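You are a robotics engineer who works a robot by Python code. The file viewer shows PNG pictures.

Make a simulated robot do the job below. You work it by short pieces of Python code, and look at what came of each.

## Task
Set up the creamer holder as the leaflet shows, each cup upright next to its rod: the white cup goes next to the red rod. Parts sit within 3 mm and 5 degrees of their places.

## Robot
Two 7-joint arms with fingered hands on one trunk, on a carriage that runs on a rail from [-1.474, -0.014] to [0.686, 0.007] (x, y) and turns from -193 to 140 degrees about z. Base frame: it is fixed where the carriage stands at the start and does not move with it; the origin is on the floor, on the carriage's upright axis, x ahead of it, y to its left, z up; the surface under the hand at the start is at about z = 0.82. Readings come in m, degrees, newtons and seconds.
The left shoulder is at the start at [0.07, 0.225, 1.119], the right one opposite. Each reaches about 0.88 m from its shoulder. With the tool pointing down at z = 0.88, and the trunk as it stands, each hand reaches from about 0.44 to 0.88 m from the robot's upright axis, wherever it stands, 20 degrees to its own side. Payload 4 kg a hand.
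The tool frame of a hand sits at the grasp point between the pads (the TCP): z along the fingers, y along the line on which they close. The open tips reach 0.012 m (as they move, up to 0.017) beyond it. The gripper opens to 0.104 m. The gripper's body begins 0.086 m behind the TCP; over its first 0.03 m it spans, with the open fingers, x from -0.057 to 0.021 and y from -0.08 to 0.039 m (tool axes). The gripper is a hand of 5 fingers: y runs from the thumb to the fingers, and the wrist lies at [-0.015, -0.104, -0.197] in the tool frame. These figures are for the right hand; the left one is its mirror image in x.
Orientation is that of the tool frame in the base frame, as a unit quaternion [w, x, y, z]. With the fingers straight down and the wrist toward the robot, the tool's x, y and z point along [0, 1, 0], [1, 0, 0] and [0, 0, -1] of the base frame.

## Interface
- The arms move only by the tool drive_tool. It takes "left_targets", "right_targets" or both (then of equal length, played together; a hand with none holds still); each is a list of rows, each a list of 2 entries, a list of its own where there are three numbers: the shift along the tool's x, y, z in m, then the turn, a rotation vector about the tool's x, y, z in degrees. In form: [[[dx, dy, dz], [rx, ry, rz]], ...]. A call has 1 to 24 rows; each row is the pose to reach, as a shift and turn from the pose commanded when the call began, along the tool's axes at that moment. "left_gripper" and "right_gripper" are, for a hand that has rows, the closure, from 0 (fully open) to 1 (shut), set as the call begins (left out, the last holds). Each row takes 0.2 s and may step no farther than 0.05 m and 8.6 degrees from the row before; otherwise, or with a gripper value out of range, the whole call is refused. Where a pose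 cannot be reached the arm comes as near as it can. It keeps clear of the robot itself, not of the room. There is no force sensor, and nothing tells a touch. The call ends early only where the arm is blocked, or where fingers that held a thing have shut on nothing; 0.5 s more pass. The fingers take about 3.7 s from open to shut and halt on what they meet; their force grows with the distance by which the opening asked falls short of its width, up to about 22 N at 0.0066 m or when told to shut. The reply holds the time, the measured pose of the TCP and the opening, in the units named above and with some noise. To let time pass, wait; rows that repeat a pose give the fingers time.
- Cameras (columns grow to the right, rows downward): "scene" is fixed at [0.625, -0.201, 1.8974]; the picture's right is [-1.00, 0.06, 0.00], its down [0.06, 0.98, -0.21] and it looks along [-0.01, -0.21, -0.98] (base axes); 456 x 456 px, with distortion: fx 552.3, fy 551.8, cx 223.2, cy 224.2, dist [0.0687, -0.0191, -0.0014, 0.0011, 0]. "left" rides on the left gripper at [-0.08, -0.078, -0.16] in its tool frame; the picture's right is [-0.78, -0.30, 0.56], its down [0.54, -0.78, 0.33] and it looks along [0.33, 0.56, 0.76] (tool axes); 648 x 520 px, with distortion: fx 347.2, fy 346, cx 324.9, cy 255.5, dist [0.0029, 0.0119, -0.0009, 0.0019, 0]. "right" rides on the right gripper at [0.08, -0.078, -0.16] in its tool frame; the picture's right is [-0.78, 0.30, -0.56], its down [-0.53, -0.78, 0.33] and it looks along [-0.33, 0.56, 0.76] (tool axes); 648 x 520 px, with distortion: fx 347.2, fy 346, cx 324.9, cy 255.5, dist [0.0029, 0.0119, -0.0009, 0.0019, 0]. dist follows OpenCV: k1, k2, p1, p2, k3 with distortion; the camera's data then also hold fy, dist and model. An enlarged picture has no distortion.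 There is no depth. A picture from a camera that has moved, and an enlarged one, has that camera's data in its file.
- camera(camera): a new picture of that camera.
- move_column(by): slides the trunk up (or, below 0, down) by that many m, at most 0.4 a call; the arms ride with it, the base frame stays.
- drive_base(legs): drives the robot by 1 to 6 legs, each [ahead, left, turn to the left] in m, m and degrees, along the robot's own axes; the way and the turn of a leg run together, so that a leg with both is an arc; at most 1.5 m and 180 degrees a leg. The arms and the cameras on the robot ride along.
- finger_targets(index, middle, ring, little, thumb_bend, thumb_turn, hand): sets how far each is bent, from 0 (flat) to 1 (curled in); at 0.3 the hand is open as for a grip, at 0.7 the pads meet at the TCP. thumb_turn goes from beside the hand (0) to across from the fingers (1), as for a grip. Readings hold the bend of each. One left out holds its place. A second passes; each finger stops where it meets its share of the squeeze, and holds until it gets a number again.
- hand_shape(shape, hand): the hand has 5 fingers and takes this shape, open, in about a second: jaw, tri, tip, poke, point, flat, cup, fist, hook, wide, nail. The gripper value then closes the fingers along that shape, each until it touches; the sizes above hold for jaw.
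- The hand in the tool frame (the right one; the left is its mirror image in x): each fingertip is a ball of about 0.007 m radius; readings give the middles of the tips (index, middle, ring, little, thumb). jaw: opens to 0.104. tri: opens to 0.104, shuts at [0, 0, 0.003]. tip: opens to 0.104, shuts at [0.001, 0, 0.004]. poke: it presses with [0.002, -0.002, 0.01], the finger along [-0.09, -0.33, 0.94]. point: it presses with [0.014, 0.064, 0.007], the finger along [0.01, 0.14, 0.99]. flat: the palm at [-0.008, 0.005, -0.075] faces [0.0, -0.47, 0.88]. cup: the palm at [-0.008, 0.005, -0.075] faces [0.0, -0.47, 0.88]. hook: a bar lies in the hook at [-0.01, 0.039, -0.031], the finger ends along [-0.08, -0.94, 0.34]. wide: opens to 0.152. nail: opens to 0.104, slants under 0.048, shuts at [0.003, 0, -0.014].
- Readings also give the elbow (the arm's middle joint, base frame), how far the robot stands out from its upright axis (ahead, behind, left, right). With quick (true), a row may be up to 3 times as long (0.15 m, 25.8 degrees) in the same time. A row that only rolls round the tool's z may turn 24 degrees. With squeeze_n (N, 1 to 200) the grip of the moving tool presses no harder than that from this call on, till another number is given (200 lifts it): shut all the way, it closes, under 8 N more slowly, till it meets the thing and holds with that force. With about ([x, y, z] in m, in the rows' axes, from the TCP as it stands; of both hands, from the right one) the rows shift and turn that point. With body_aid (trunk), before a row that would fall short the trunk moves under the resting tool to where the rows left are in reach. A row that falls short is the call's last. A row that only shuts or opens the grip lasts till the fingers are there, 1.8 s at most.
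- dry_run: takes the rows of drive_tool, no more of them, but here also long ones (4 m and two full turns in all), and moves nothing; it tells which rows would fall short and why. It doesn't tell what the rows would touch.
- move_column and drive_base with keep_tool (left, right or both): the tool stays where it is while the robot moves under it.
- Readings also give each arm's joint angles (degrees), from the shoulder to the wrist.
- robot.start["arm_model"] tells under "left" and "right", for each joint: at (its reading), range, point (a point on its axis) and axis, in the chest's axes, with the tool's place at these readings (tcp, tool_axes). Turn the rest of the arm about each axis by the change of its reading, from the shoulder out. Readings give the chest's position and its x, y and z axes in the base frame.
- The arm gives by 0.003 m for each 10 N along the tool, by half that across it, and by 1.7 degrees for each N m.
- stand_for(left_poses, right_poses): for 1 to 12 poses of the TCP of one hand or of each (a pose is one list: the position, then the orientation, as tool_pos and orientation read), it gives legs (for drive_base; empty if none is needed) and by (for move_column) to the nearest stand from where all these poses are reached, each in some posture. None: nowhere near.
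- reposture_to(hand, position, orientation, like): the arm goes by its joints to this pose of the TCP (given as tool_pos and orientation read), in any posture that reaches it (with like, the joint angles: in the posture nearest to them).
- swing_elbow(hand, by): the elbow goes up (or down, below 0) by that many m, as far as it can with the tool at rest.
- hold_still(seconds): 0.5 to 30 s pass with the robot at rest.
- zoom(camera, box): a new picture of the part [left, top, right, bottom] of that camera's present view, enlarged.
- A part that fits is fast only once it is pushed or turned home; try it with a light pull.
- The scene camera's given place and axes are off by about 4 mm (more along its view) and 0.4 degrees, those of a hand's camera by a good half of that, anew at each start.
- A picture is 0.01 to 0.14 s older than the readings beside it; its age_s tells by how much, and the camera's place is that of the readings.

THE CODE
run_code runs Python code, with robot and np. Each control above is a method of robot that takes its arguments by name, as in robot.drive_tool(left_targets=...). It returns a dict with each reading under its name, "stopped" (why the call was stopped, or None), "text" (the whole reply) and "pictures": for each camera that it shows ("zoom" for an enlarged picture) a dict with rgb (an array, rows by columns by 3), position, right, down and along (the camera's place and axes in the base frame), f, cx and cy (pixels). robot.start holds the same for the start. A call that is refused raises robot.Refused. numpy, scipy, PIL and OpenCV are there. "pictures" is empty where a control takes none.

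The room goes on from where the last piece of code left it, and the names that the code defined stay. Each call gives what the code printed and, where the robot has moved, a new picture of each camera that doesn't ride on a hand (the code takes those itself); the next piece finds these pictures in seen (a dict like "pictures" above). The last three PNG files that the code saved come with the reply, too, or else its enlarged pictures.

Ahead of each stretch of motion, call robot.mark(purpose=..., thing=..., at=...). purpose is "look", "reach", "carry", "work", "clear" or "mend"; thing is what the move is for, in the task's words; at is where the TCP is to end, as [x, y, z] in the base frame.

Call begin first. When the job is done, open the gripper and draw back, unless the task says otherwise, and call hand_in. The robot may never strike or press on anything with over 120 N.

Request:
begin()

```text
The code runs in /workdir/runs/start0.
time_s: 0.0
left_tool_pos: [0.5322, -0.0573, 1.2437]
left_orientation: [-0.001, 0.706, 0.708, -0.001]
left_finger_gap: 0.1035
left_shape: jaw
left_bend: [0.3, 0.3, 0.3, 0.3, 0.3, 0.97]
left_fingertips: [[-0.0063, 0.0579, 0.0029], [0.0112, 0.0594, 0.0049], [0.0283, 0.06, -0.0003], [0.0431, 0.0577, -0.0189], [-0.0004, -0.0594, 0.0026]]
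left_joint angles: [110.6, 0.3, -57.1, 74.2, 62.9, -115.2, 63.0]
left_elbow: [0.3856, 0.2073, 1.2494]
right_tool_pos: [0.2882, -0.4335, 1.0997]
right_orientation: [0.0, 0.706, 0.708, 0.0]
right_finger_gap: 0.1037
right_shape: jaw
right_bend: [0.3, 0.3, 0.3, 0.3, 0.3, 0.97]
right_fingertips: [[0.0054, 0.0586, 0.0024], [-0.0109, 0.0592, 0.0043], [-0.0276, 0.0586, 0.0005], [-0.0428, 0.0573, -0.0188], [-0.0005, -0.0584, 0.0015]]
right_joint angles: [-14.3, 70.2, 75.9, 131.6, 96.0, -115.2, 24.7]
right_elbow: [0.0503, -0.5517, 1.0233]
trunk travel left (down, up): [-0.614, 0.326]
robot x, y, heading: [0.0029, -0.0003, -0.0]
stands out: [0.907, 1.695, 0.291, 0.618]
chest position: [0.0, -0.0006, 1.118]
chest axes: [[1.0, 0.0, 0.0], [0.0, 1.0, 0.0], [0.0, 0.0, 1.0]]
at 0 s; pictures: scene
```

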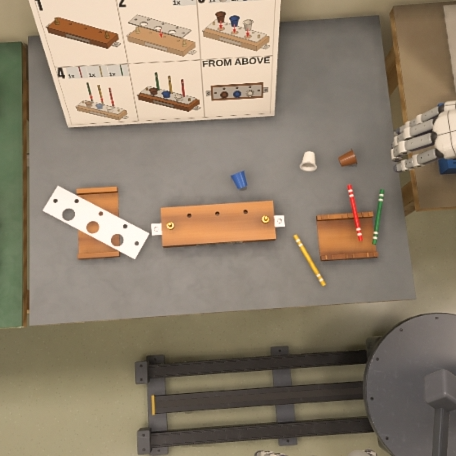

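```python
from PIL import Image
import json
print(robot.start.keys())
print(robot.start['text'])
for k,v in robot.start['pictures'].items():
    print(k,{a:b for a,b in v.items() if a!='rgb'})
print(robot.start['arm_model'])
z=robot.zoom(camera='scene',box=[30,0,290,135])
print({a:b for a,b in z['pictures']['zoom'].items() if a!='rgb'}, z['pictures']['zoom']['rgb'].shape)
Image.fromarray(z['pictures']['zoom']['rgb']).save('a.png')
for h in ['left','right']:
    c=robot.camera(camera=h)
    Image.fromarray(c['pictures'][h]['rgb']).save(h+'.png')
```

```text
dict_keys(['stopped', 'text', 'time_s', 'left_tool_pos', 'left_orientation', 'left_finger_gap', 'left_shape', 'left_bend', 'left_fingertips', 'left_joint angles', 'left_elbow', 'right_tool_pos', 'right_orientation', 'right_finger_gap', 'right_shape', 'right_bend', 'right_fingertips', 'right_joint angles', 'right_elbow', 'trunk travel left (down, up)', 'robot x, y, heading', 'stands out', 'chest position', 'chest axes', 'pictures', 'arm_model'])
time_s: 0.0
left_tool_pos: [0.5322, -0.0573, 1.2437]
left_orientation: [-0.001, 0.706, 0.708, -0.001]
left_finger_gap: 0.1035
left_shape: jaw
left_bend: [0.3, 0.3, 0.3, 0.3, 0.3, 0.97]
left_fingertips: [[-0.0063, 0.0579, 0.0029], [0.0112, 0.0594, 0.0049], [0.0283, 0.06, -0.0003], [0.0431, 0.0577, -0.0189], [-0.0004, -0.0594, 0.0026]]
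left_joint angles: [110.6, 0.3, -57.1, 74.2, 62.9, -115.2, 63.0]
left_elbow: [0.3856, 0.2073, 1.2494]
right_tool_pos: [0.2882, -0.4335, 1.0997]
right_orientation: [0.0, 0.706, 0.708, 0.0]
right_finger_gap: 0.1037
right_shape: jaw
right_bend: [0.3, 0.3, 0.3, 0.3, 0.3, 0.97]
right_fingertips: [[0.0054, 0.0586, 0.0024], [-0.0109, 0.0592, 0.0043], [-0.0276, 0.0586, 0.0005], [-0.0428, 0.0573, -0.0188], [-0.0005, -0.0584, 0.0015]]
right_joint angles: [-14.3, 70.2, 75.9, 131.6, 96.0, -115.2, 24.7]
right_elbow: [0.0503, -0.5517, 1.0233]
trunk travel left (down, up): [-0.614, 0.326]
robot x, y, heading: [0.0029, -0.0003, -0.0]
stands out: [0.907, 1.695, 0.291, 0.618]
chest position: [0.0, -0.0006, 1.118]
chest axes: [[1.0, 0.0, 0.0], [0.0, 1.0, 0.0], [0.0, 0.0, 1.0]]
scene {'position': array([ 0.625 , -0.201 ,  1.8974]), 'right': array([-0.9984,  0.0572,  0.    ]), 'down': array([ 0.0559,  0.9769, -0.206 ]), 'along': array([-0.0118, -0.2057, -0.9785]), 'f': 552.3, 'cx': 223.2, 'cy': 224.2, 'fy': 551.8, 'dist': array([ 0.0687, -0.0191, -0.0014,  0.0011,  0.    ]), 'model': 'radial', 'age_s': 0.051}
right {'position': array([ 0.2095, -0.3527,  1.2583]), 'right': array([ 0.2967, -0.7752,  0.5577]), 'down': array([-0.7772, -0.5354, -0.3308]), 'along': array([ 0.555 , -0.3354, -0.7613]), 'f': 347.2, 'cx': 324.9, 'cy': 255.5, 'fy': 346.0, 'dist': array([ 0.0029,  0.0119, -0.0009,  0.0019,  0.    ]), 'model': 'radial', 'age_s': 0.054}
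left {'position': array([ 0.4525, -0.139 ,  1.4037]), 'right': array([-0.2961, -0.7764, -0.5563]), 'down': array([-0.7781,  0.5339, -0.331 ]), 'along': array([ 0.5539,  0.3347, -0.7623]), 'f': 347.2, 'cx': 324.9, 'cy': 255.5, 'fy': 346.0, 'dist': array([ 0.0029,  0.0119, -0.0009,  0.0019,  0.    ]), 'model': 'radial', 'age_s': 0.048}
{'left': {'at': [110.61, 0.28, -57.06, 74.24, 62.88, -115.17, 63.0], 'range': [[-66.0, 170.0], [-23.0, 147.0], [-147.0, 147.0], [2.0, 144.0], [-164.0, 164.0], [-115.0, 115.0], [-172.0, 172.0]], 'point': [[0.07, 0.155, 0.0], [0.07, 0.225, 0.0], [0.1654, 0.2255, 0.0359], [0.3845, 0.2099, 0.1299], [0.411, 0.1319, 0.194], [0.4271, -0.0435, 0.3217], [0.4601, -0.0435, 0.2778]], 'axis': [[0.0, -1.0, 0.0], [-0.3521, 0.0, 0.936], [-0.936, -0.0048, -0.3521], [0.2979, -0.5438, -0.7846], [-0.0737, 0.8063, -0.5868], [-0.7113, -0.4549, -0.5358], [-0.6013, -0.0008, 0.799]], 'slides': [False, False, False, False, False, False, False], 'tcp': [0.5314, -0.0584, 0.1244], 'tool_axes': [[-0.0014, 1.0, 0.0], [1.0, 0.0014, -0.0006], [-0.0006, 0.0, -1.0]]}, 'right': {'at': [-14.3, 70.24, 75.92, 131.56, 95.99, -115.17, 24.74], 'range': [[-66.0, 170.0], [-23.0, 147.0], [-147.0, 147.0], [2.0, 144.0], [-164.0, 164.0], [-115.0, 115.0], [-172.0, 172.0]], 'point': [[0.07, -0.155, 0.0], [0.07, -0.225, 0.0], [0.0615, -0.321, -0.0334], [0.0508, -0.5515, -0.0949], [0.0967, -0.5312, -0.0034], [0.1838, -0.4487, 0.1781], [0.2169, -0.4487, 0.1342]], 'axis': [[0.0, -1.0, 0.0], [-0.969, 0.0, 0.2469], [-0.0835, -0.9411, -0.3276], [-0.8834, -0.0823, 0.4614], [0.4005, 0.3789, 0.8343], [0.3343, -0.9081, 0.252], [0.6018, 0.0, -0.7986]], 'slides': [False, False, False, False, False, False, False], 'tcp': [0.2883, -0.4337, -0.0191], 'tool_axes': [[-0.0001, 1.0, -0.0001], [1.0, 0.0001, 0.0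], [0.0, -0.0001, -1.0]]}}
{'position': array([ 0.625 , -0.201 ,  1.8974]), 'right': array([-0.9984,  0.0572,  0.    ]), 'down': array([ 0.0559,  0.9769, -0.206 ]), 'along': array([-0.0118, -0.2057, -0.9785]), 'f': 976.1, 'cx': 338.4, 'cy': 407.5, 'age_s': 0.051} (456, 456, 3)
at 0 s; pictures: a.png, left.png, right.png
```

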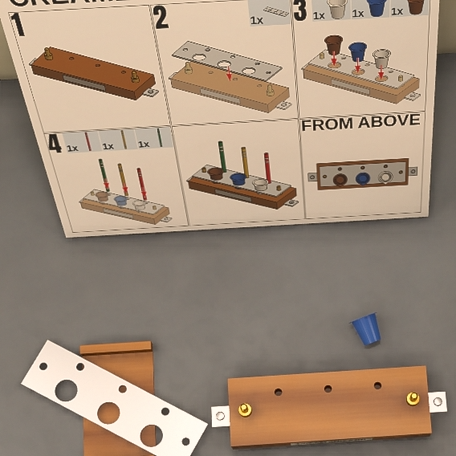

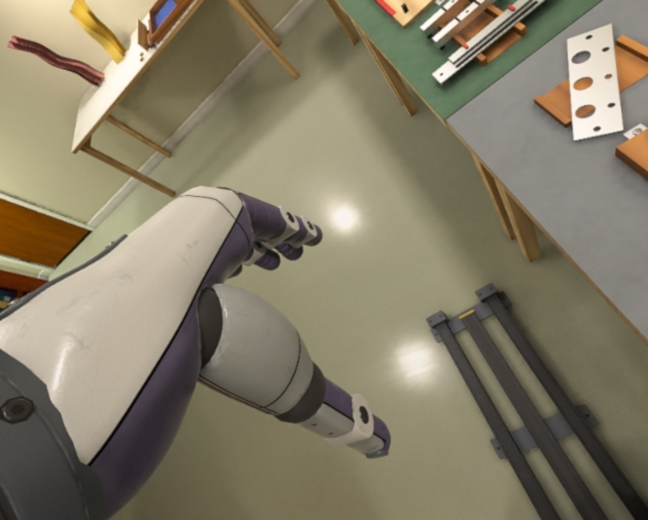

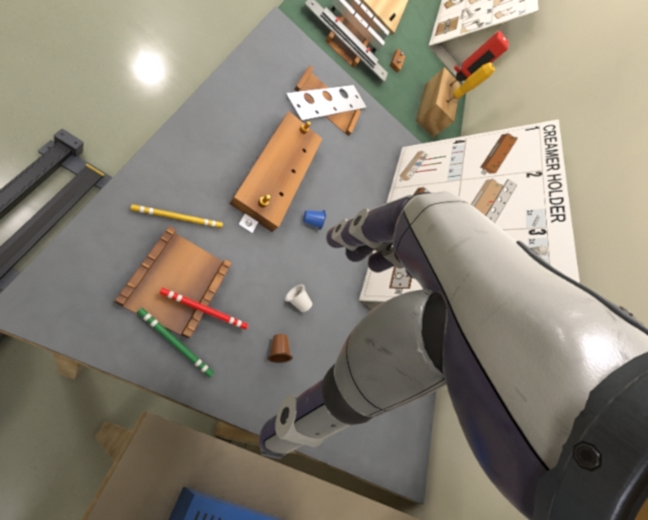

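```python
import cv2
def zm(cam,box,name=None,scale=2):
    z=robot.zoom(camera=cam,box=[int(b) for b in box])['pictures']['zoom']
    if name:
        im=Image.fromarray(z['rgb']); im=im.resize((int(im.width*scale),int(im.height*scale)),Image.LANCZOS); im.save(name)
    return z
za=zm('scene',[115,0,195,80],'a.png')
zb=zm('scene',[195,0,285,90],'b.png')
zc=zm('scene',[196,50,276,130],'c.png')
```

```text
at 0 s; pictures: a.png, b.png, c.png
```

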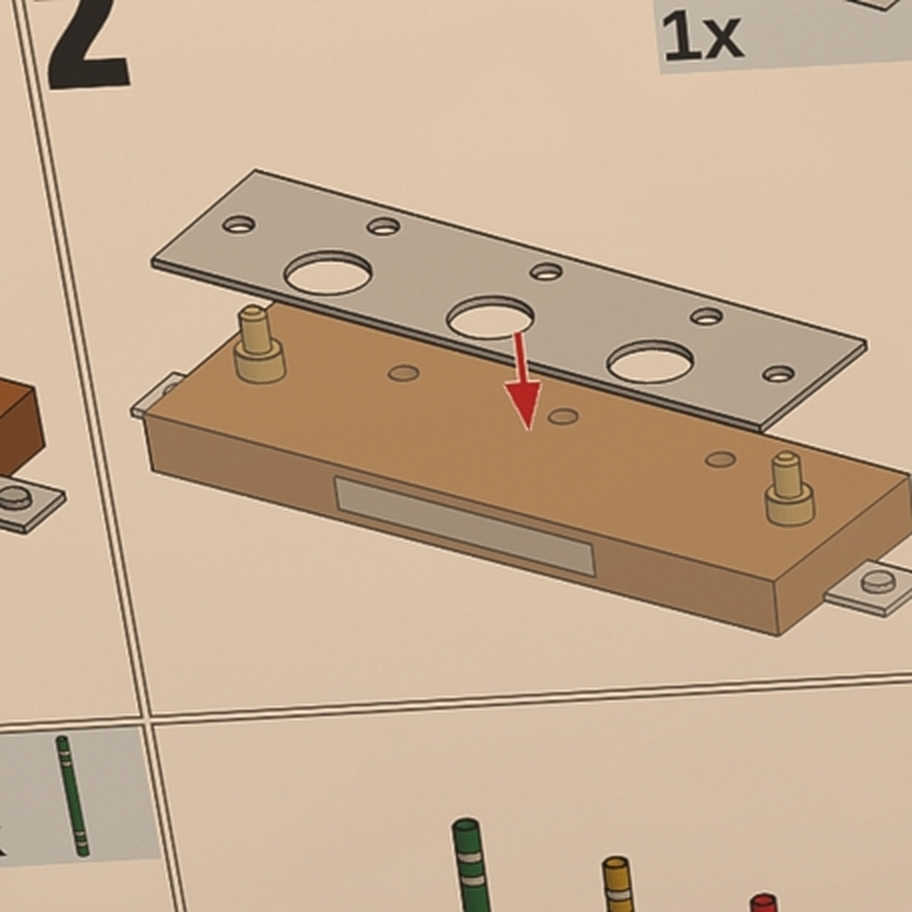

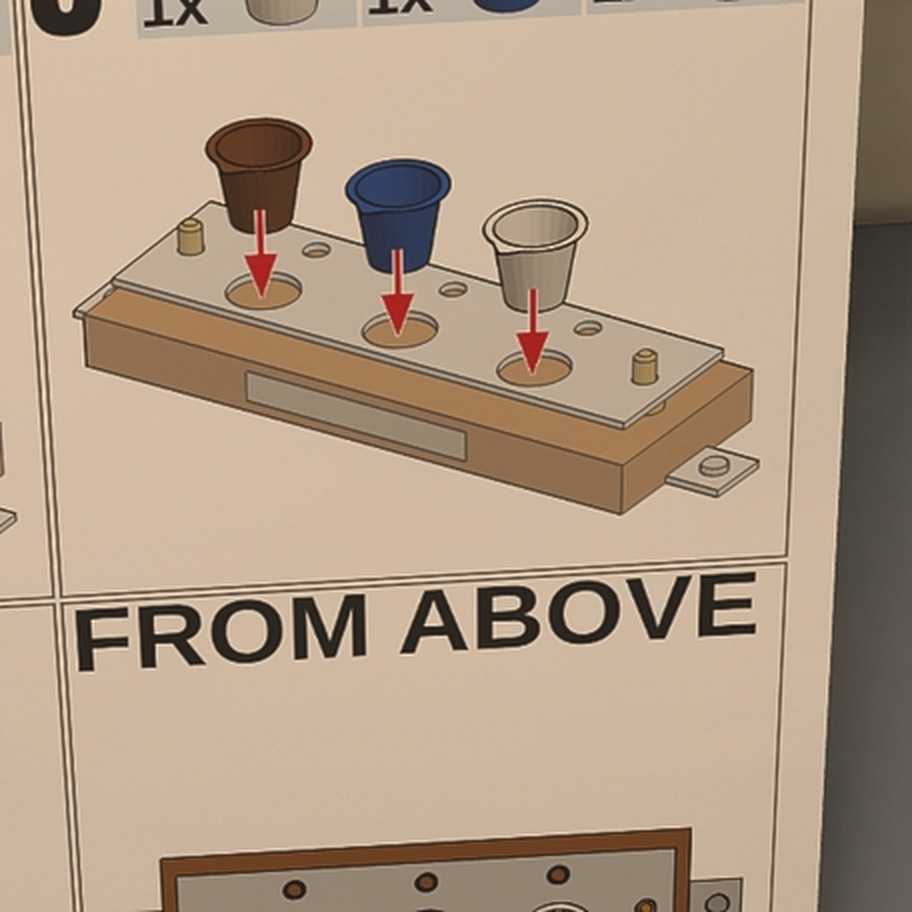

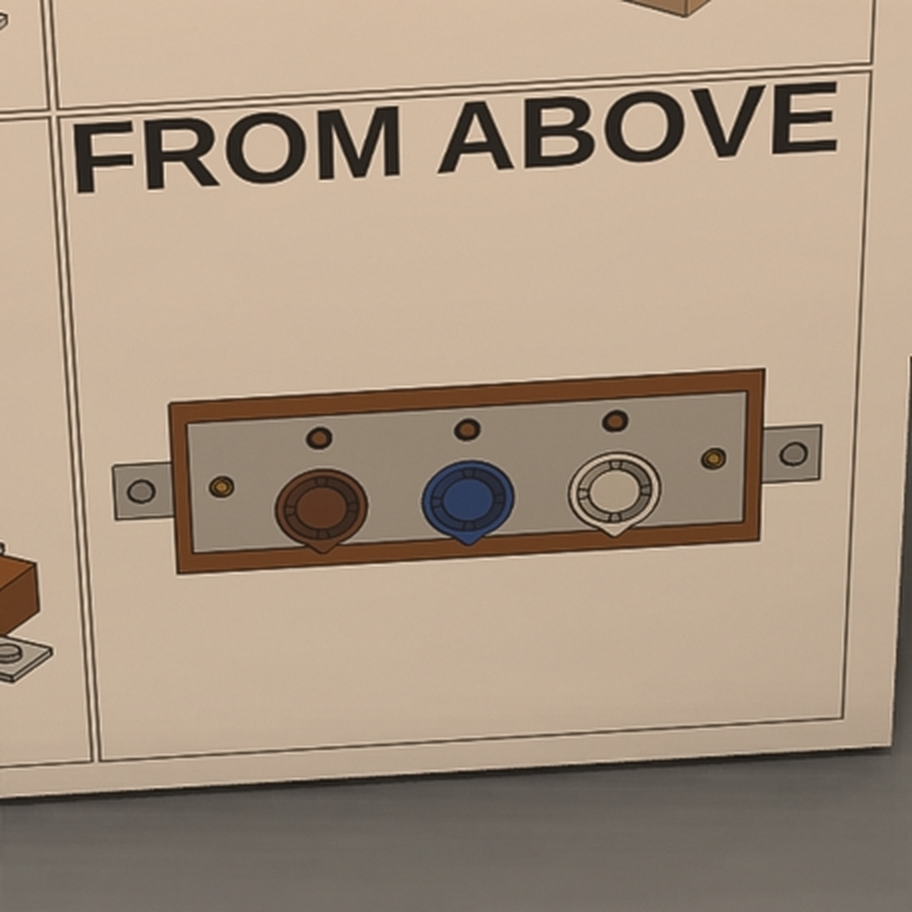

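```python
za=zm('scene',[40,0,125,85],'a.png')
zb=zm('scene',[55,55,135,135],'b.png')
zc=zm('scene',[128,50,208,130],'c.png')
```

```text
at 0 s; pictures: a.png, b.png, c.png
```

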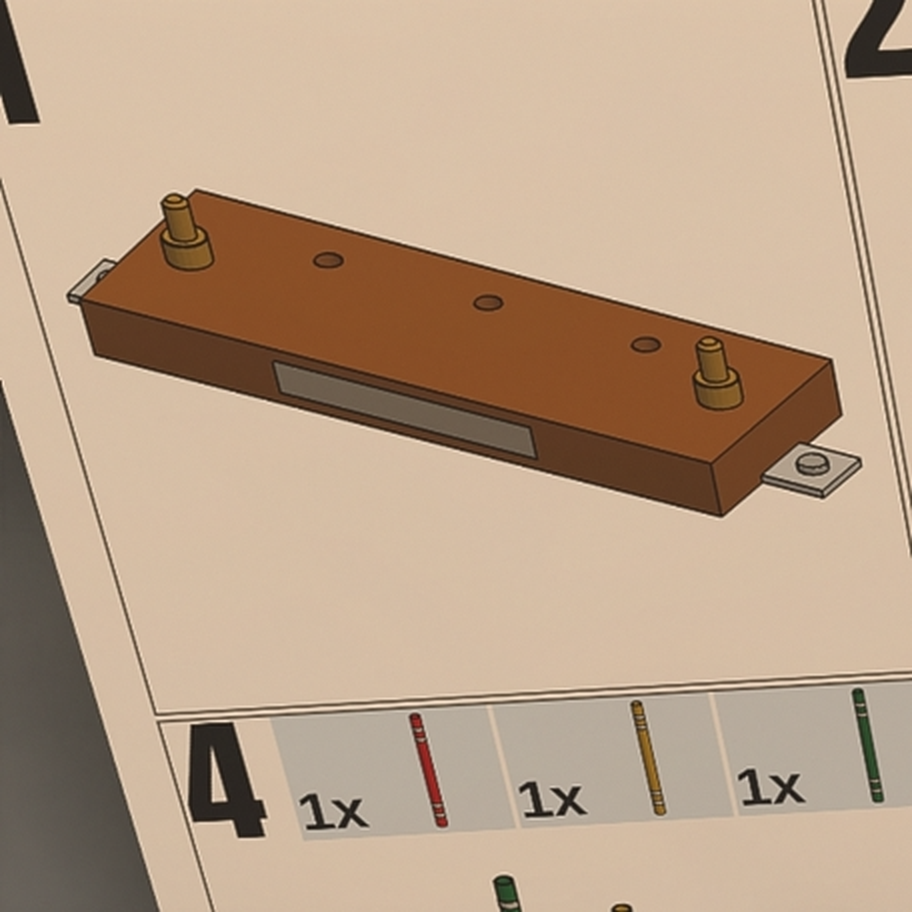

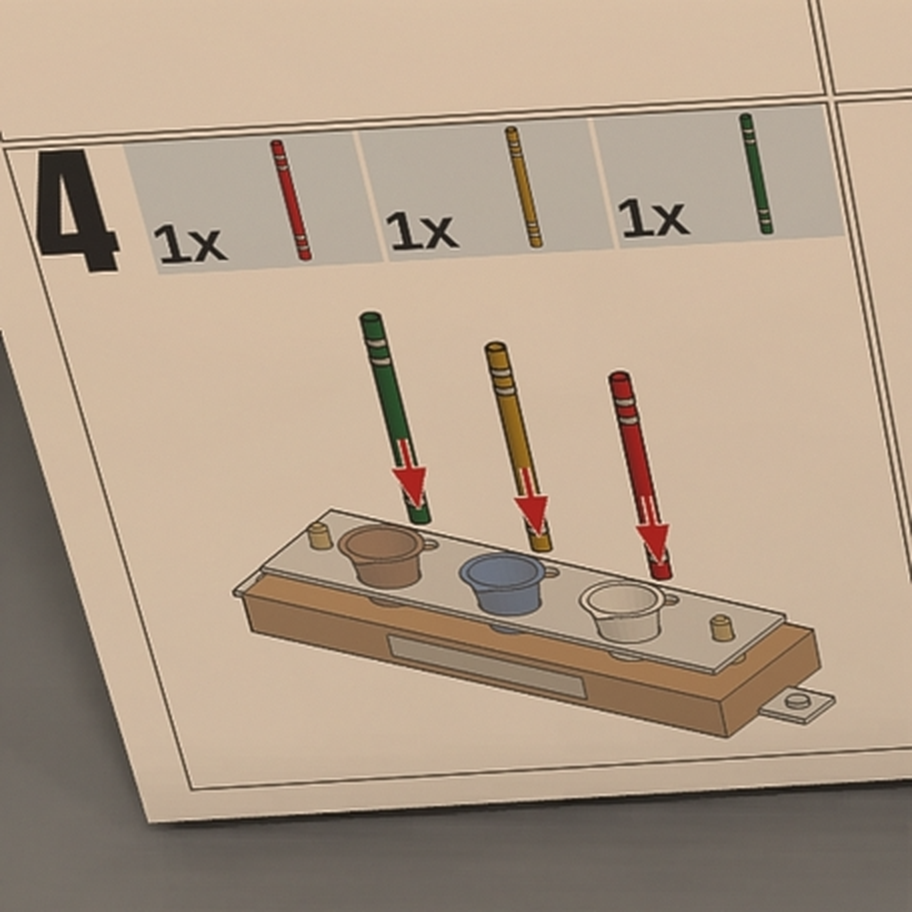

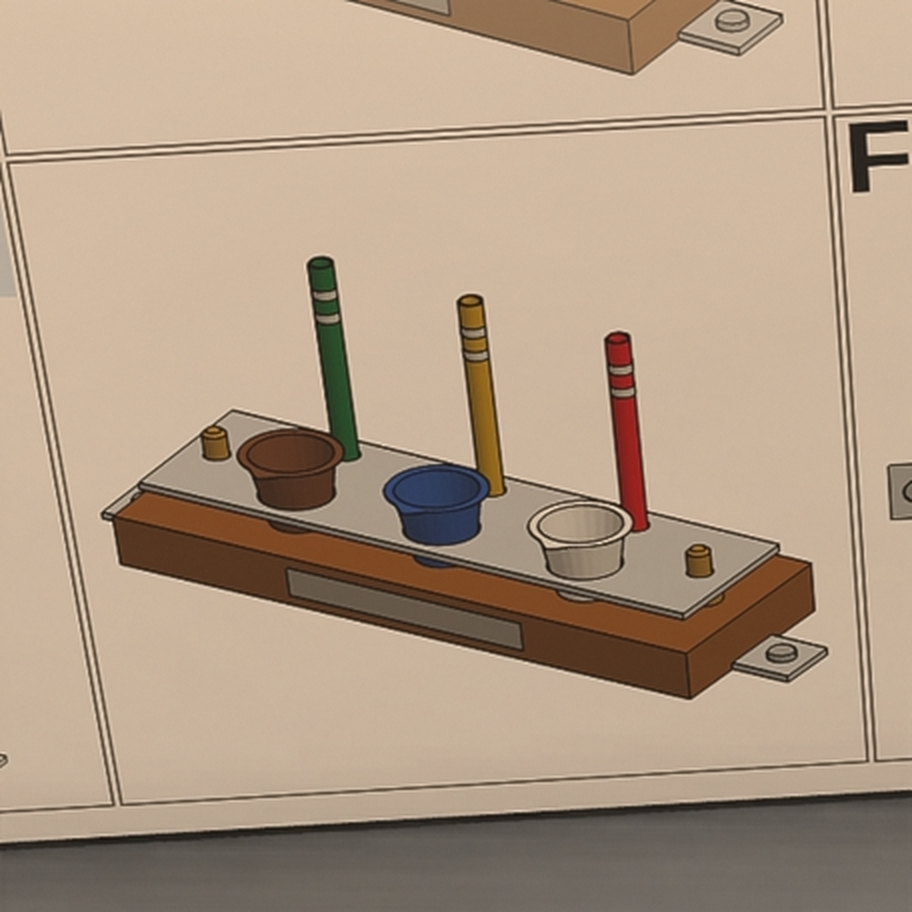

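```python
zP=zm('scene',[38,165,158,285],'a.png')
zB=zm('scene',[148,155,288,295],'b.png')
zR=zm('scene',[285,180,395,290],'c.png')
```

```text
at 0 s; pictures: a.png, b.png, c.png
```

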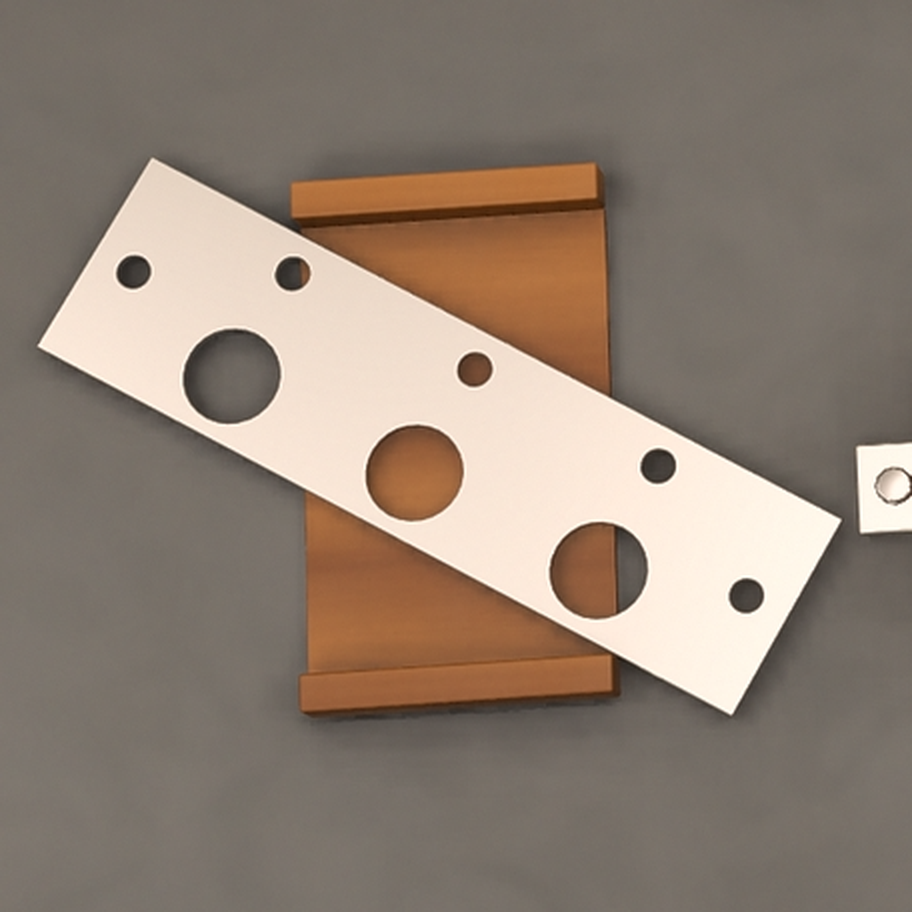

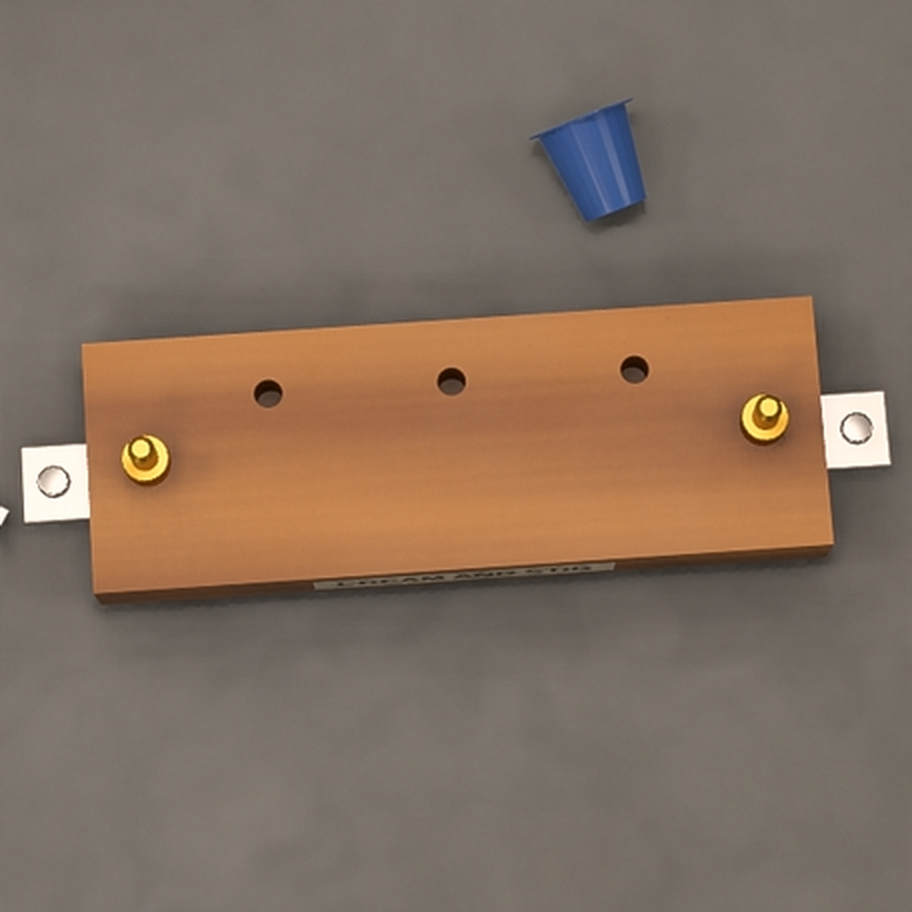

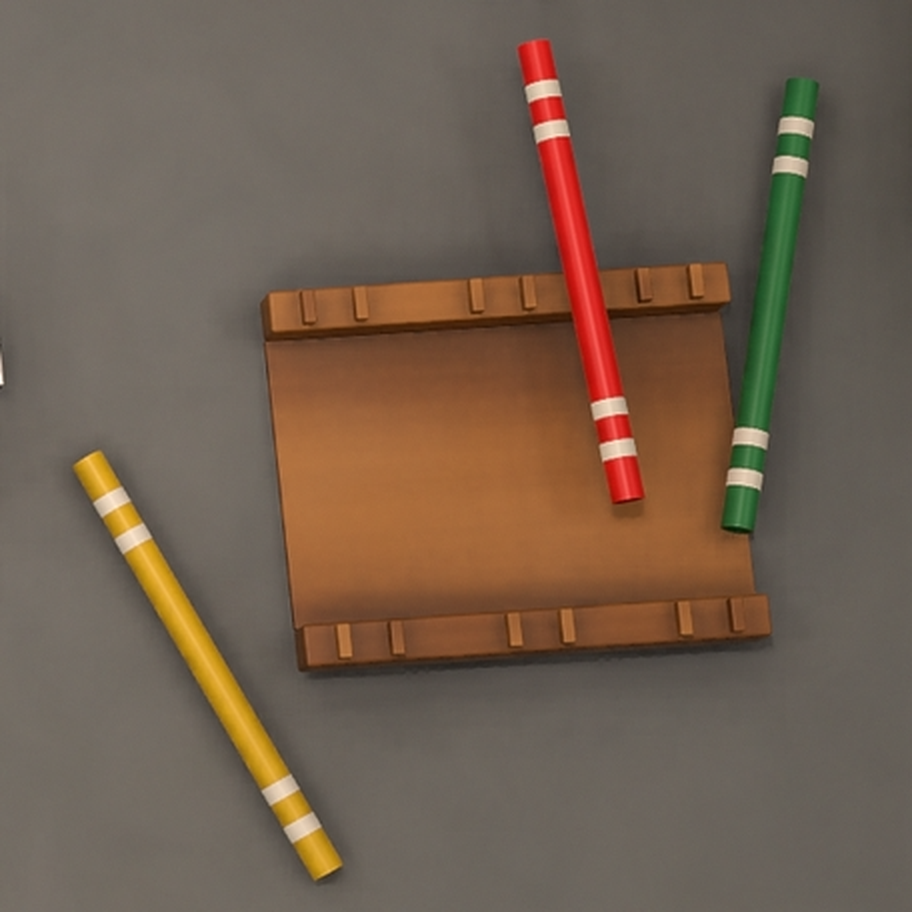

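```python
zC1=zm('scene',[214,155,264,205],'a.png')
zC2=zm('scene',[293,125,363,195],'b.png')
zC3=zm('right',[210,195,390,375],'c.png')
```

```text
at 0 s; pictures: a.png, b.png, c.png
```

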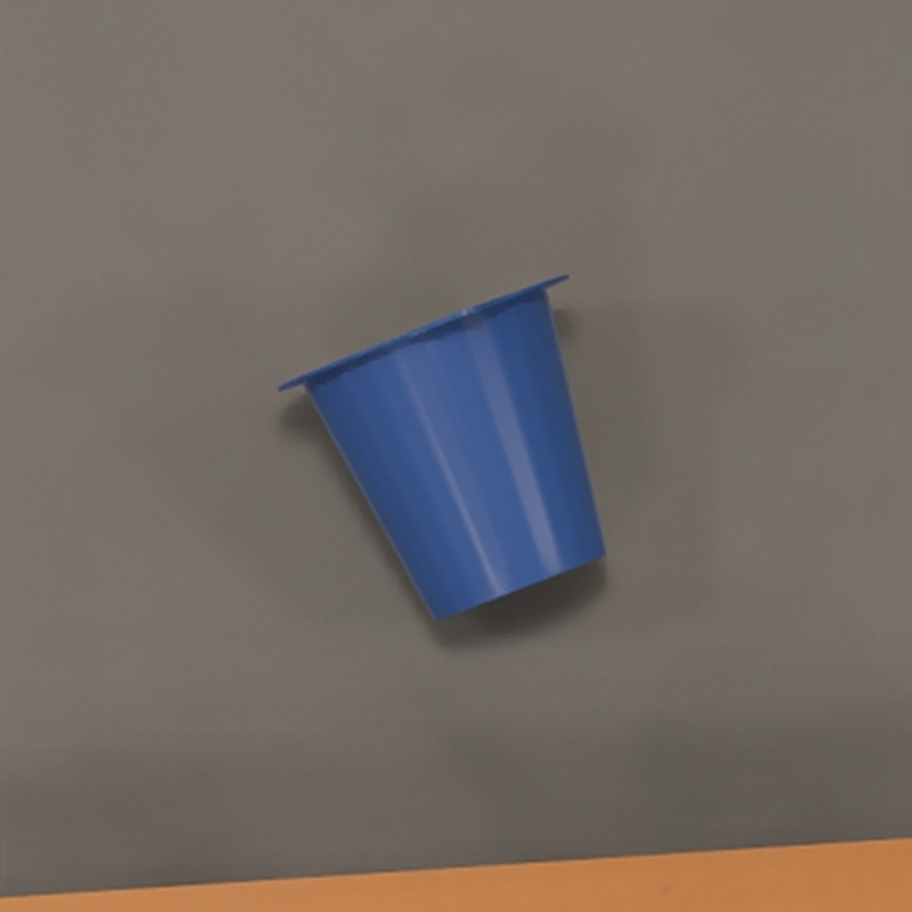

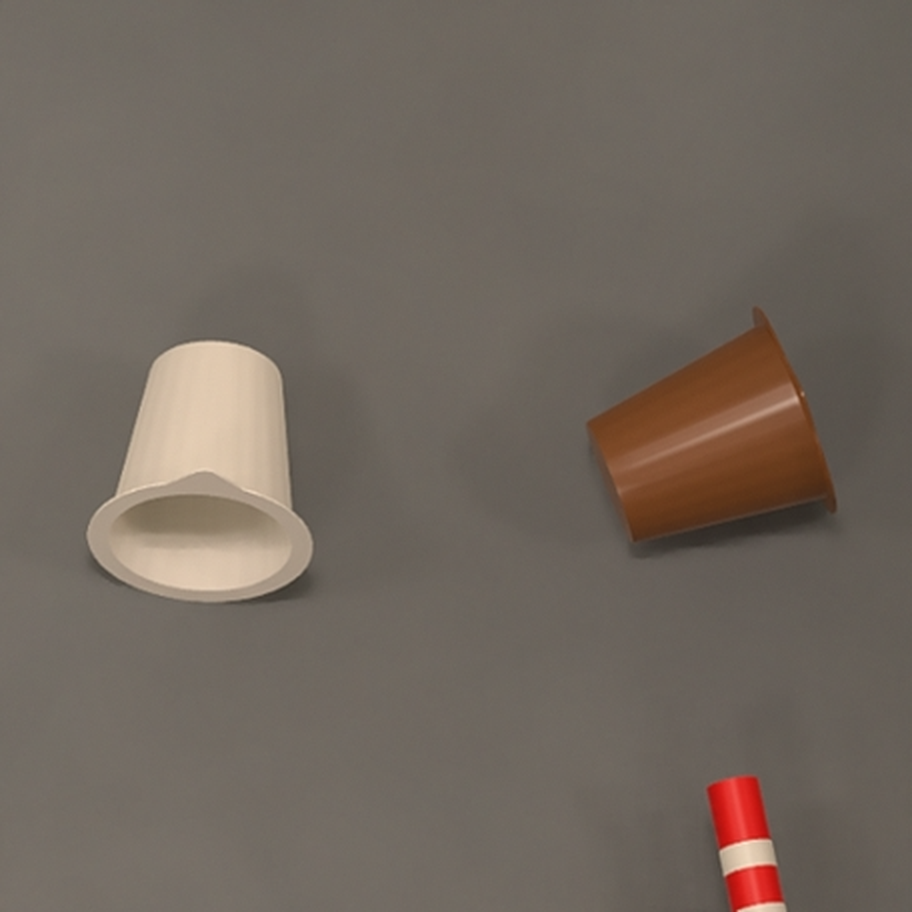

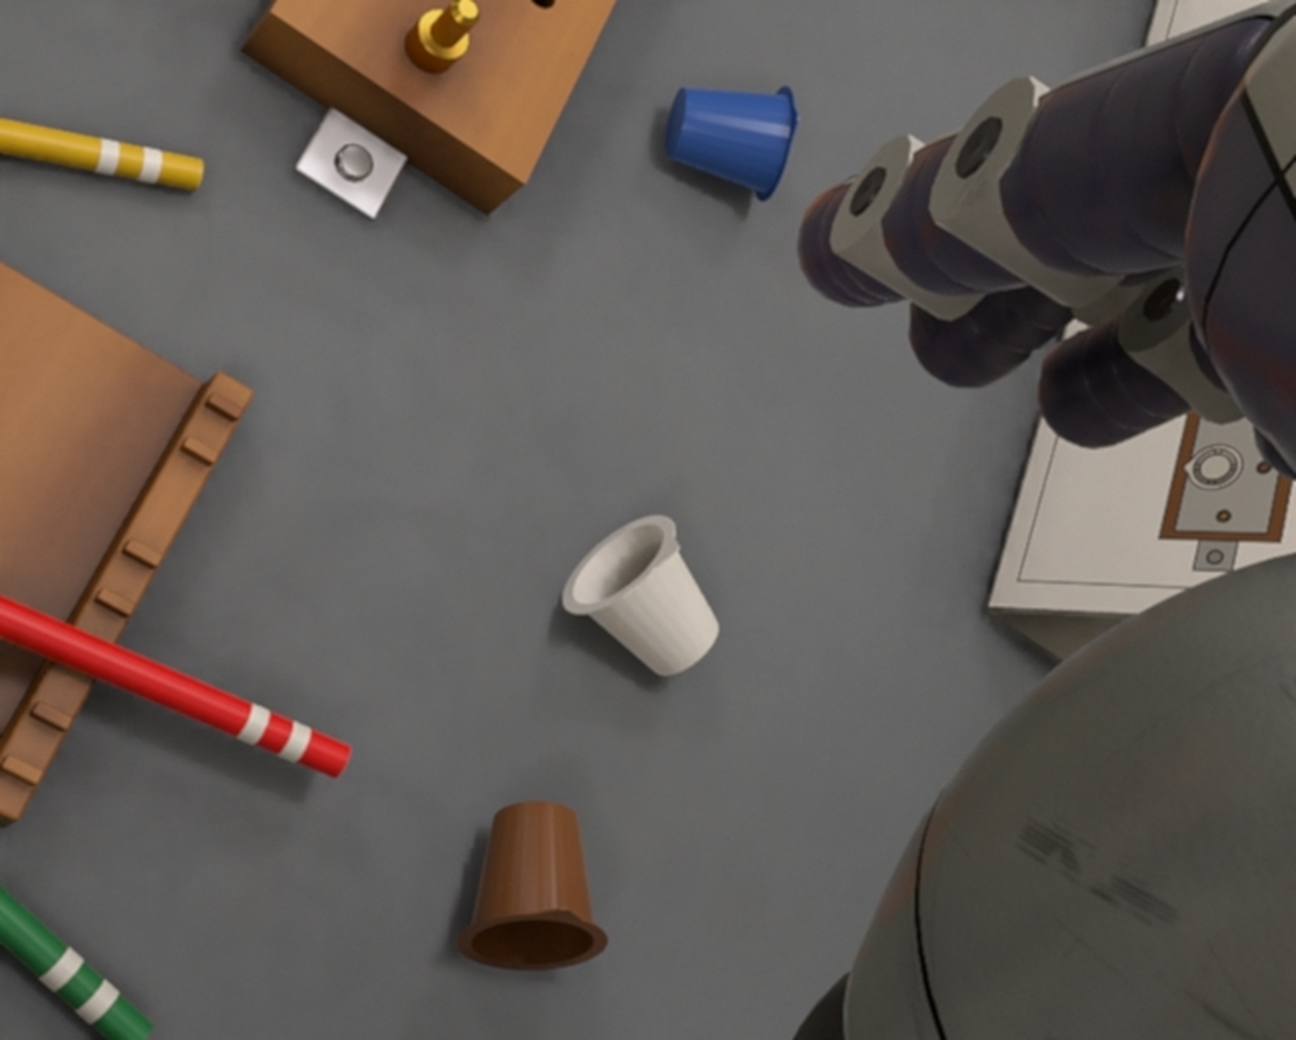

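```python
rP=zm('right',[275,55,385,143],'a.png',1.5)
rB=zm('right',[200,105,360,240],'b.png',1.5)
rR=zm('right',[70,195,300,385],'c.png',1.5)
```

```text
at 0 s; pictures: a.png, b.png, c.png
```

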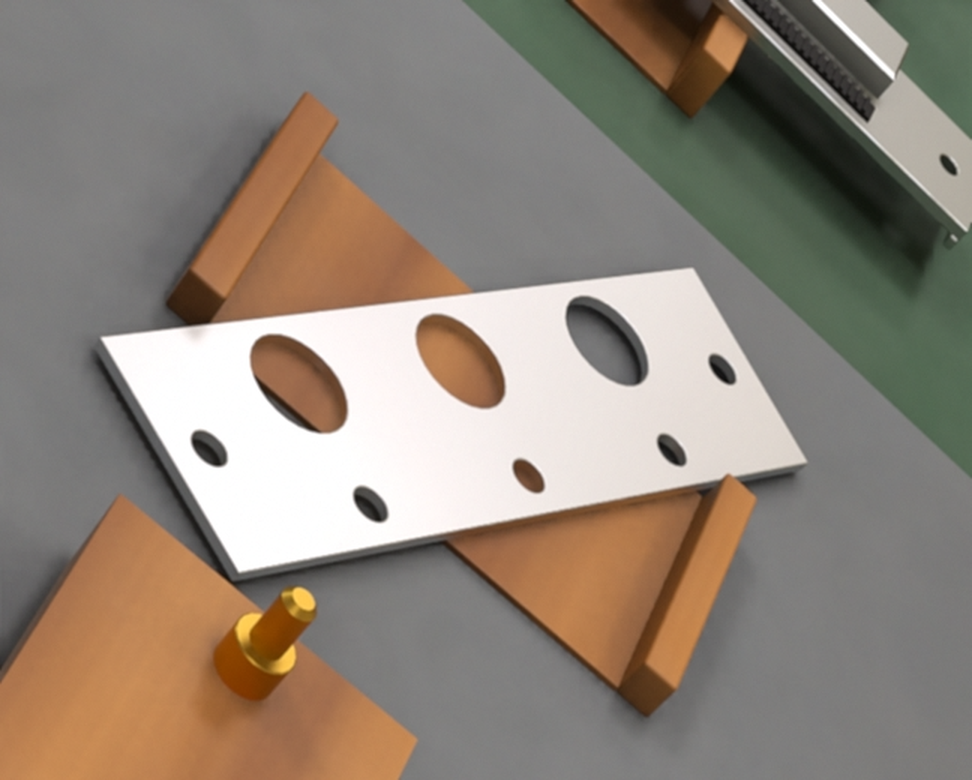

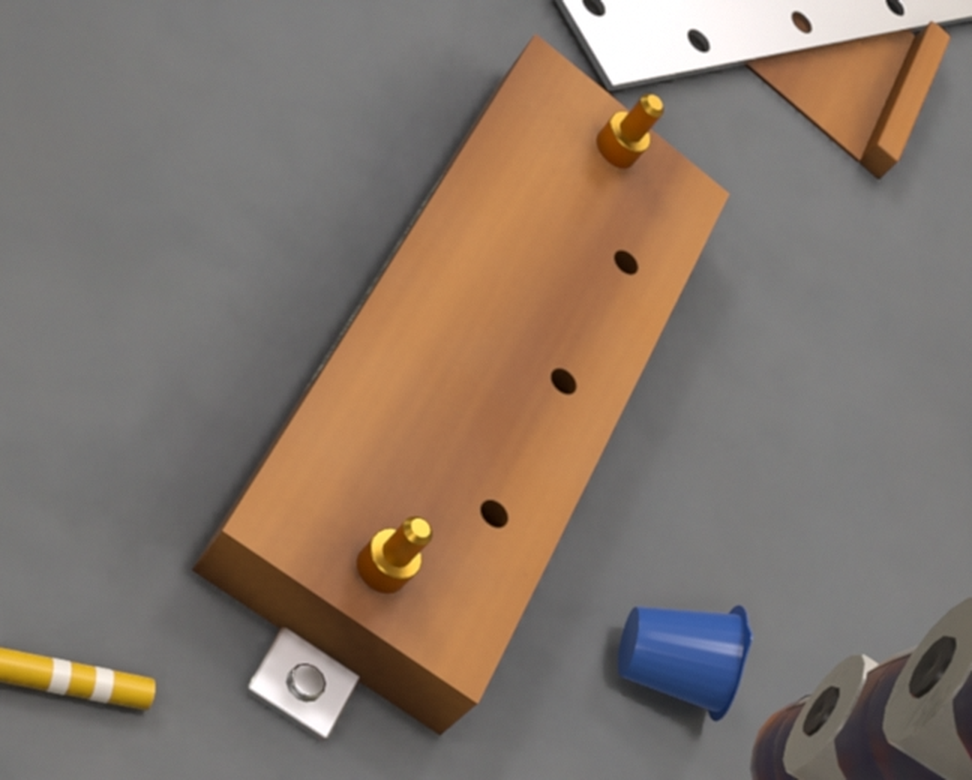

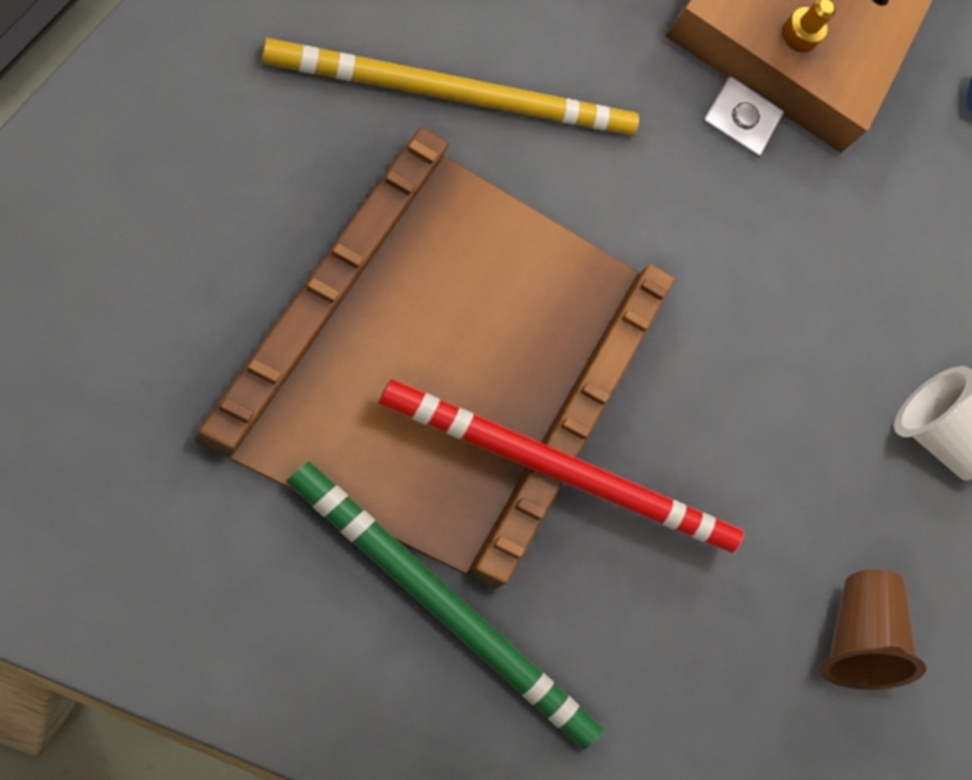

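```python
lP=zm('left',[488,15,648,185],'a.png',1.5)
rL=zm('right',[380,110,600,290],'b.png',1.5)
```

```text
at 0 s; pictures: a.png, b.png
```

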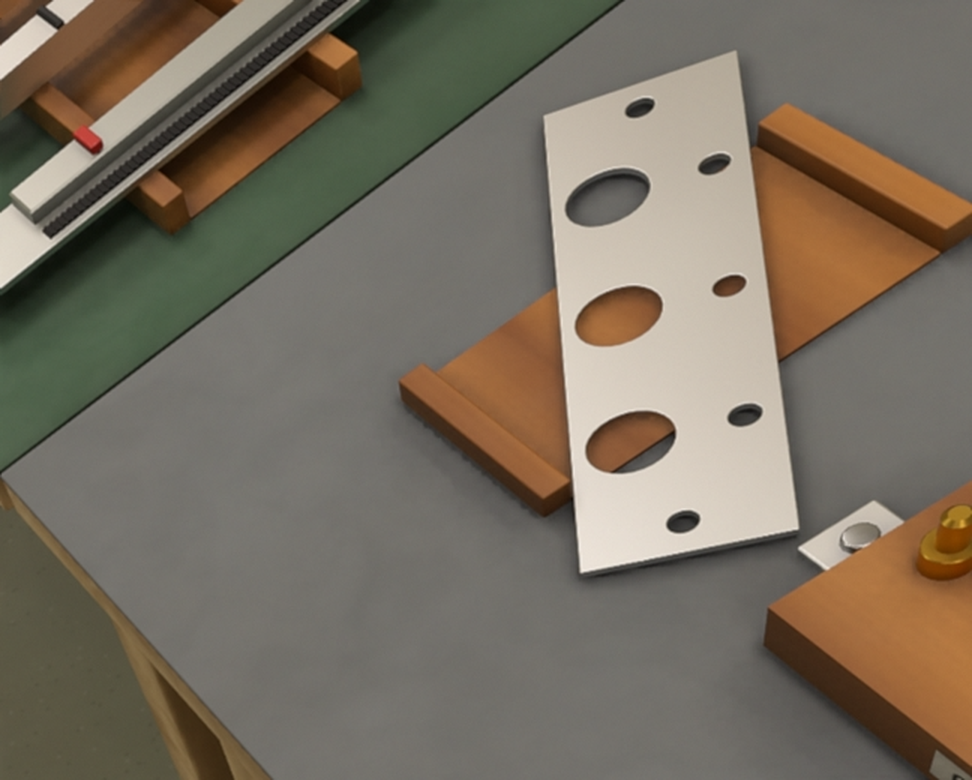

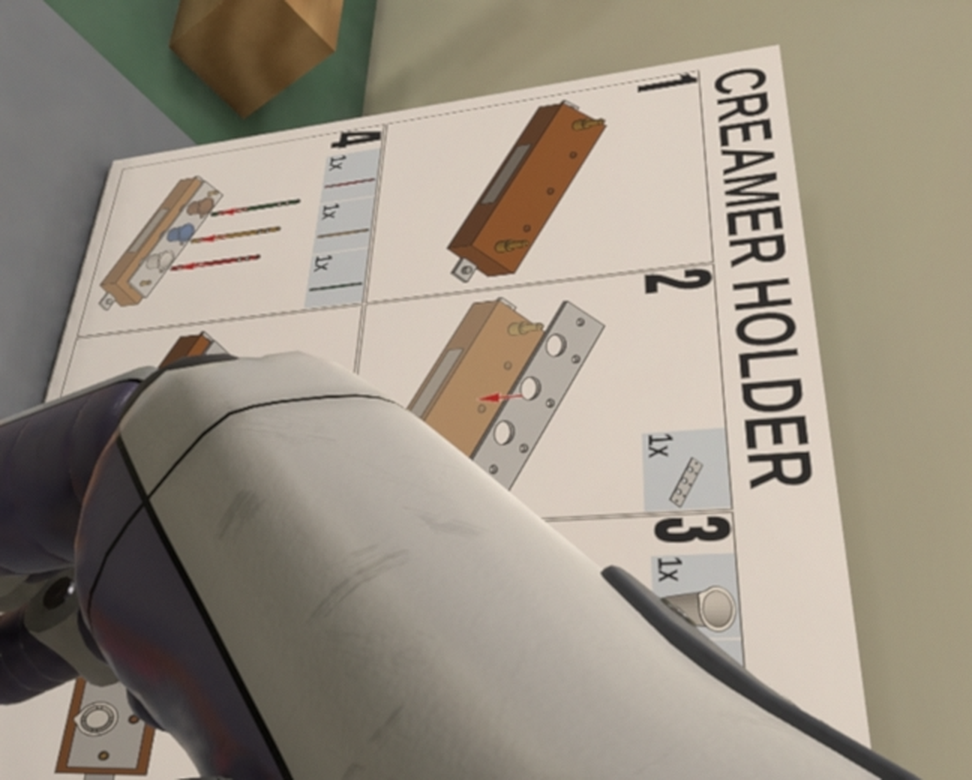

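```python
from scipy.spatial.transform import Rotation as Rot, Slerp
from scipy.optimize import least_squares
np.set_printoptions(precision=4,suppress=True,linewidth=160)
def ray(c,u,v,s=1):
    u=(u+0.5)/s-0.5; v=(v+0.5)/s-0.5
    if 'dist' in c:
        K=np.array([[c['f'],0,c['cx']],[0,c['fy'],c['cy']],[0,0,1]])
        x,y=cv2.undistortPoints(np.array([[[u,v]]],float),K,np.array(c['dist']))[0,0]
    else:
        x=(u-c['cx'])/c['f']; y=(v-c['cy'])/c.get('fy',c['f'])
    d=x*np.array(c['right'])+y*np.array(c['down'])+np.array(c['along'])
    return np.array(c['position']),d/np.linalg.norm(d)
def onz(c,u,v,z,s=1):
    o,d=ray(c,u,v,s); return o+d*(z-o[2])/d[2]
def tri(*rs):
    A=np.zeros((3,3));b=np.zeros(3)
    for o,d in rs:
        M=np.eye(3)-np.outer(d,d);A+=M;b+=M@o
    p=np.linalg.solve(A,b)
    return p,[round(float(np.linalg.norm(np.cross(p-o,d)))*1000,1) for o,d in rs]
def proj(c,p,s=1):
    q=np.atleast_2d(p)-np.array(c['position'])
    X=np.stack([q@np.array(c['right']),q@np.array(c['down']),q@np.array(c['along'])],1)
    if 'dist' in c:
        K=np.array([[c['f'],0,c['cx']],[0,c['fy'],c['cy']],[0,0,1]])
        uv=cv2.projectPoints(X,np.zeros(3),np.zeros(3),K,np.array(c['dist']))[0][:,0]
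    else:
        uv=np.stack([X[:,0]/X[:,2]*c['f']+c['cx'],X[:,1]/X[:,2]*c.get('fy',c['f'])+c['cy']],1)
    return (uv+0.5)*s-0.5
F={
'pl_c1':[(zP,153,158,2),(rP,806,461,1.5),(lP,737,51,1.5)],
'pl_c2':[(zP,38,346,2),(rP,693,268,1.5),(lP,544,116,1.5)],
'pl_c3':[(zP,732,715,2),(rP,101,338,1.5),(lP,581,572,1.5)],
'pl_c4':[(zP,841,520,2),(rP,238,572,1.5),(lP,798,530,1.5)],
'pl_h1':[(zP,133.5,271.5,2),(rP,722,369,1.5),(lP,639.5,107,1.5)],
'pl_h2':[(zP,746,595.5,2),(rP,209.5,448,1.5),(lP,683,521,1.5)],
'pinL':[(zB,141,448,2),(rB,652,103,1.5),(lP,957,516,1.5)],
'pinR':[(zB,769,408,2),(rB,417,529,1.5)],
'b1':[(zB,82,344,2),(rB,729,194,1.5)],
'b2':[(zB,94,594,2),(rB,535,36,1.5),(lP,769,609,1.5)],
'b3':[(zB,833,544,2),(rB,223,529,1.5)],
'b4':[(zB,812,296,2),(rB,478,703,1.5)],
'h1':[(zB,268,393,2),(rB,626,262,1.5)],
'h2':[(zB,451.5,381,2),(rB,564,381,1.5)],
'h3':[(zB,634.5,369,2),(rB,494,513.5,1.5)],
'tab1':[(zB,884,392,2),(rB,327,737,1.5)],
'tab2':[(zB,890,463,2),(rB,249,686,1.5)],
'yel_a':[(zR,88,459,2),(rR,636,123,1.5)],
'yel_b':[(zR,328,873,2),(rR,265,52,1.5)],
'red_a':[(zR,534,43,2),(rR,739,541,1.5)],
'red_b':[(zR,628,499,2),(rR,385,393,1.5)],
'grn_a':[(zR,803,81,2),(rR,593,738,1.5)],
'grn_b':[(zR,737,528,2),(rR,298,472,1.5)],
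'rackP_top':[(zP,597,163,2),(rP,675,688,1.5)],
'rackP_top2':[(zP,292,183,2),(rP,756,497,1.5),(lP,787,103,1.5)],
'rackR_top':[(zR,727,263,2),(rR,503,583,1.5)],
}
W={}
for k,v in F.items():
    p,e=tri(*[ray(*a) for a in v]); W[k]=p; print(k,p,e)
```

```text
pl_c1 [ 0.9384 -0.5166  0.8213] [8.4, 7.3, 2.1]
pl_c2 [ 0.9683 -0.467   0.8214] [8.4, 6.8, 2.2]
pl_c3 [ 0.7876 -0.3586  0.8223] [8.5, 6.7, 2.3]
pl_c4 [ 0.7582 -0.4082  0.8214] [8.7, 7.0, 2.5]
pl_h1 [ 0.9435 -0.4858  0.8213] [8.4, 7.1, 1.9]
pl_h2 [ 0.7834 -0.3896  0.822 ] [8.6, 6.9, 2.3]
pinL [ 0.7139 -0.4166  0.8614] [8.8, 7.2, 2.3]
pinR [ 0.5292 -0.419   0.8617] [7.9, 7.9]
b1 [ 0.7332 -0.4555  0.8397] [7.7, 7.7]
b2 [ 0.731  -0.3785  0.8386] [8.4, 6.7, 2.6]
b3 [ 0.5106 -0.3811  0.841 ] [7.9, 7.9]
b4 [ 0.512  -0.458   0.8387] [7.8, 7.8]
h1 [ 0.6776 -0.437   0.84  ] [7.8, 7.8]
h2 [ 0.6223 -0.4376  0.8399] [7.8, 7.8]
h3 [ 0.567  -0.4382  0.8394] [7.9, 7.9]
tab1 [ 0.4898 -0.4312  0.8199] [7.8, 7.8]
tab2 [ 0.4894 -0.4083  0.8208] [8.2, 8.2]
yel_a [ 0.4707 -0.3884  0.8236] [7.8, 7.8]
yel_b [ 0.4216 -0.2874  0.8254] [7.5, 7.5]
red_a [ 0.3572 -0.4827  0.8301] [7.8, 7.8]
red_b [ 0.3455 -0.3694  0.8352] [7.9, 7.9]
grn_a [ 0.2891 -0.4724  0.8169] [8.3, 8.3]
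grn_b [ 0.318  -0.3623  0.827 ] [8.1, 8.1]
rackP_top [ 0.8199 -0.5068  0.8292] [7.8, 7.8]
rackP_top2 [ 0.8998 -0.5057  0.8283] [8.3, 7.2, 2.0]
rackR_top [ 0.3149 -0.4257  0.8283] [8.4, 8.4]
at 0 s; pictures: none, as the robot has not moved
```

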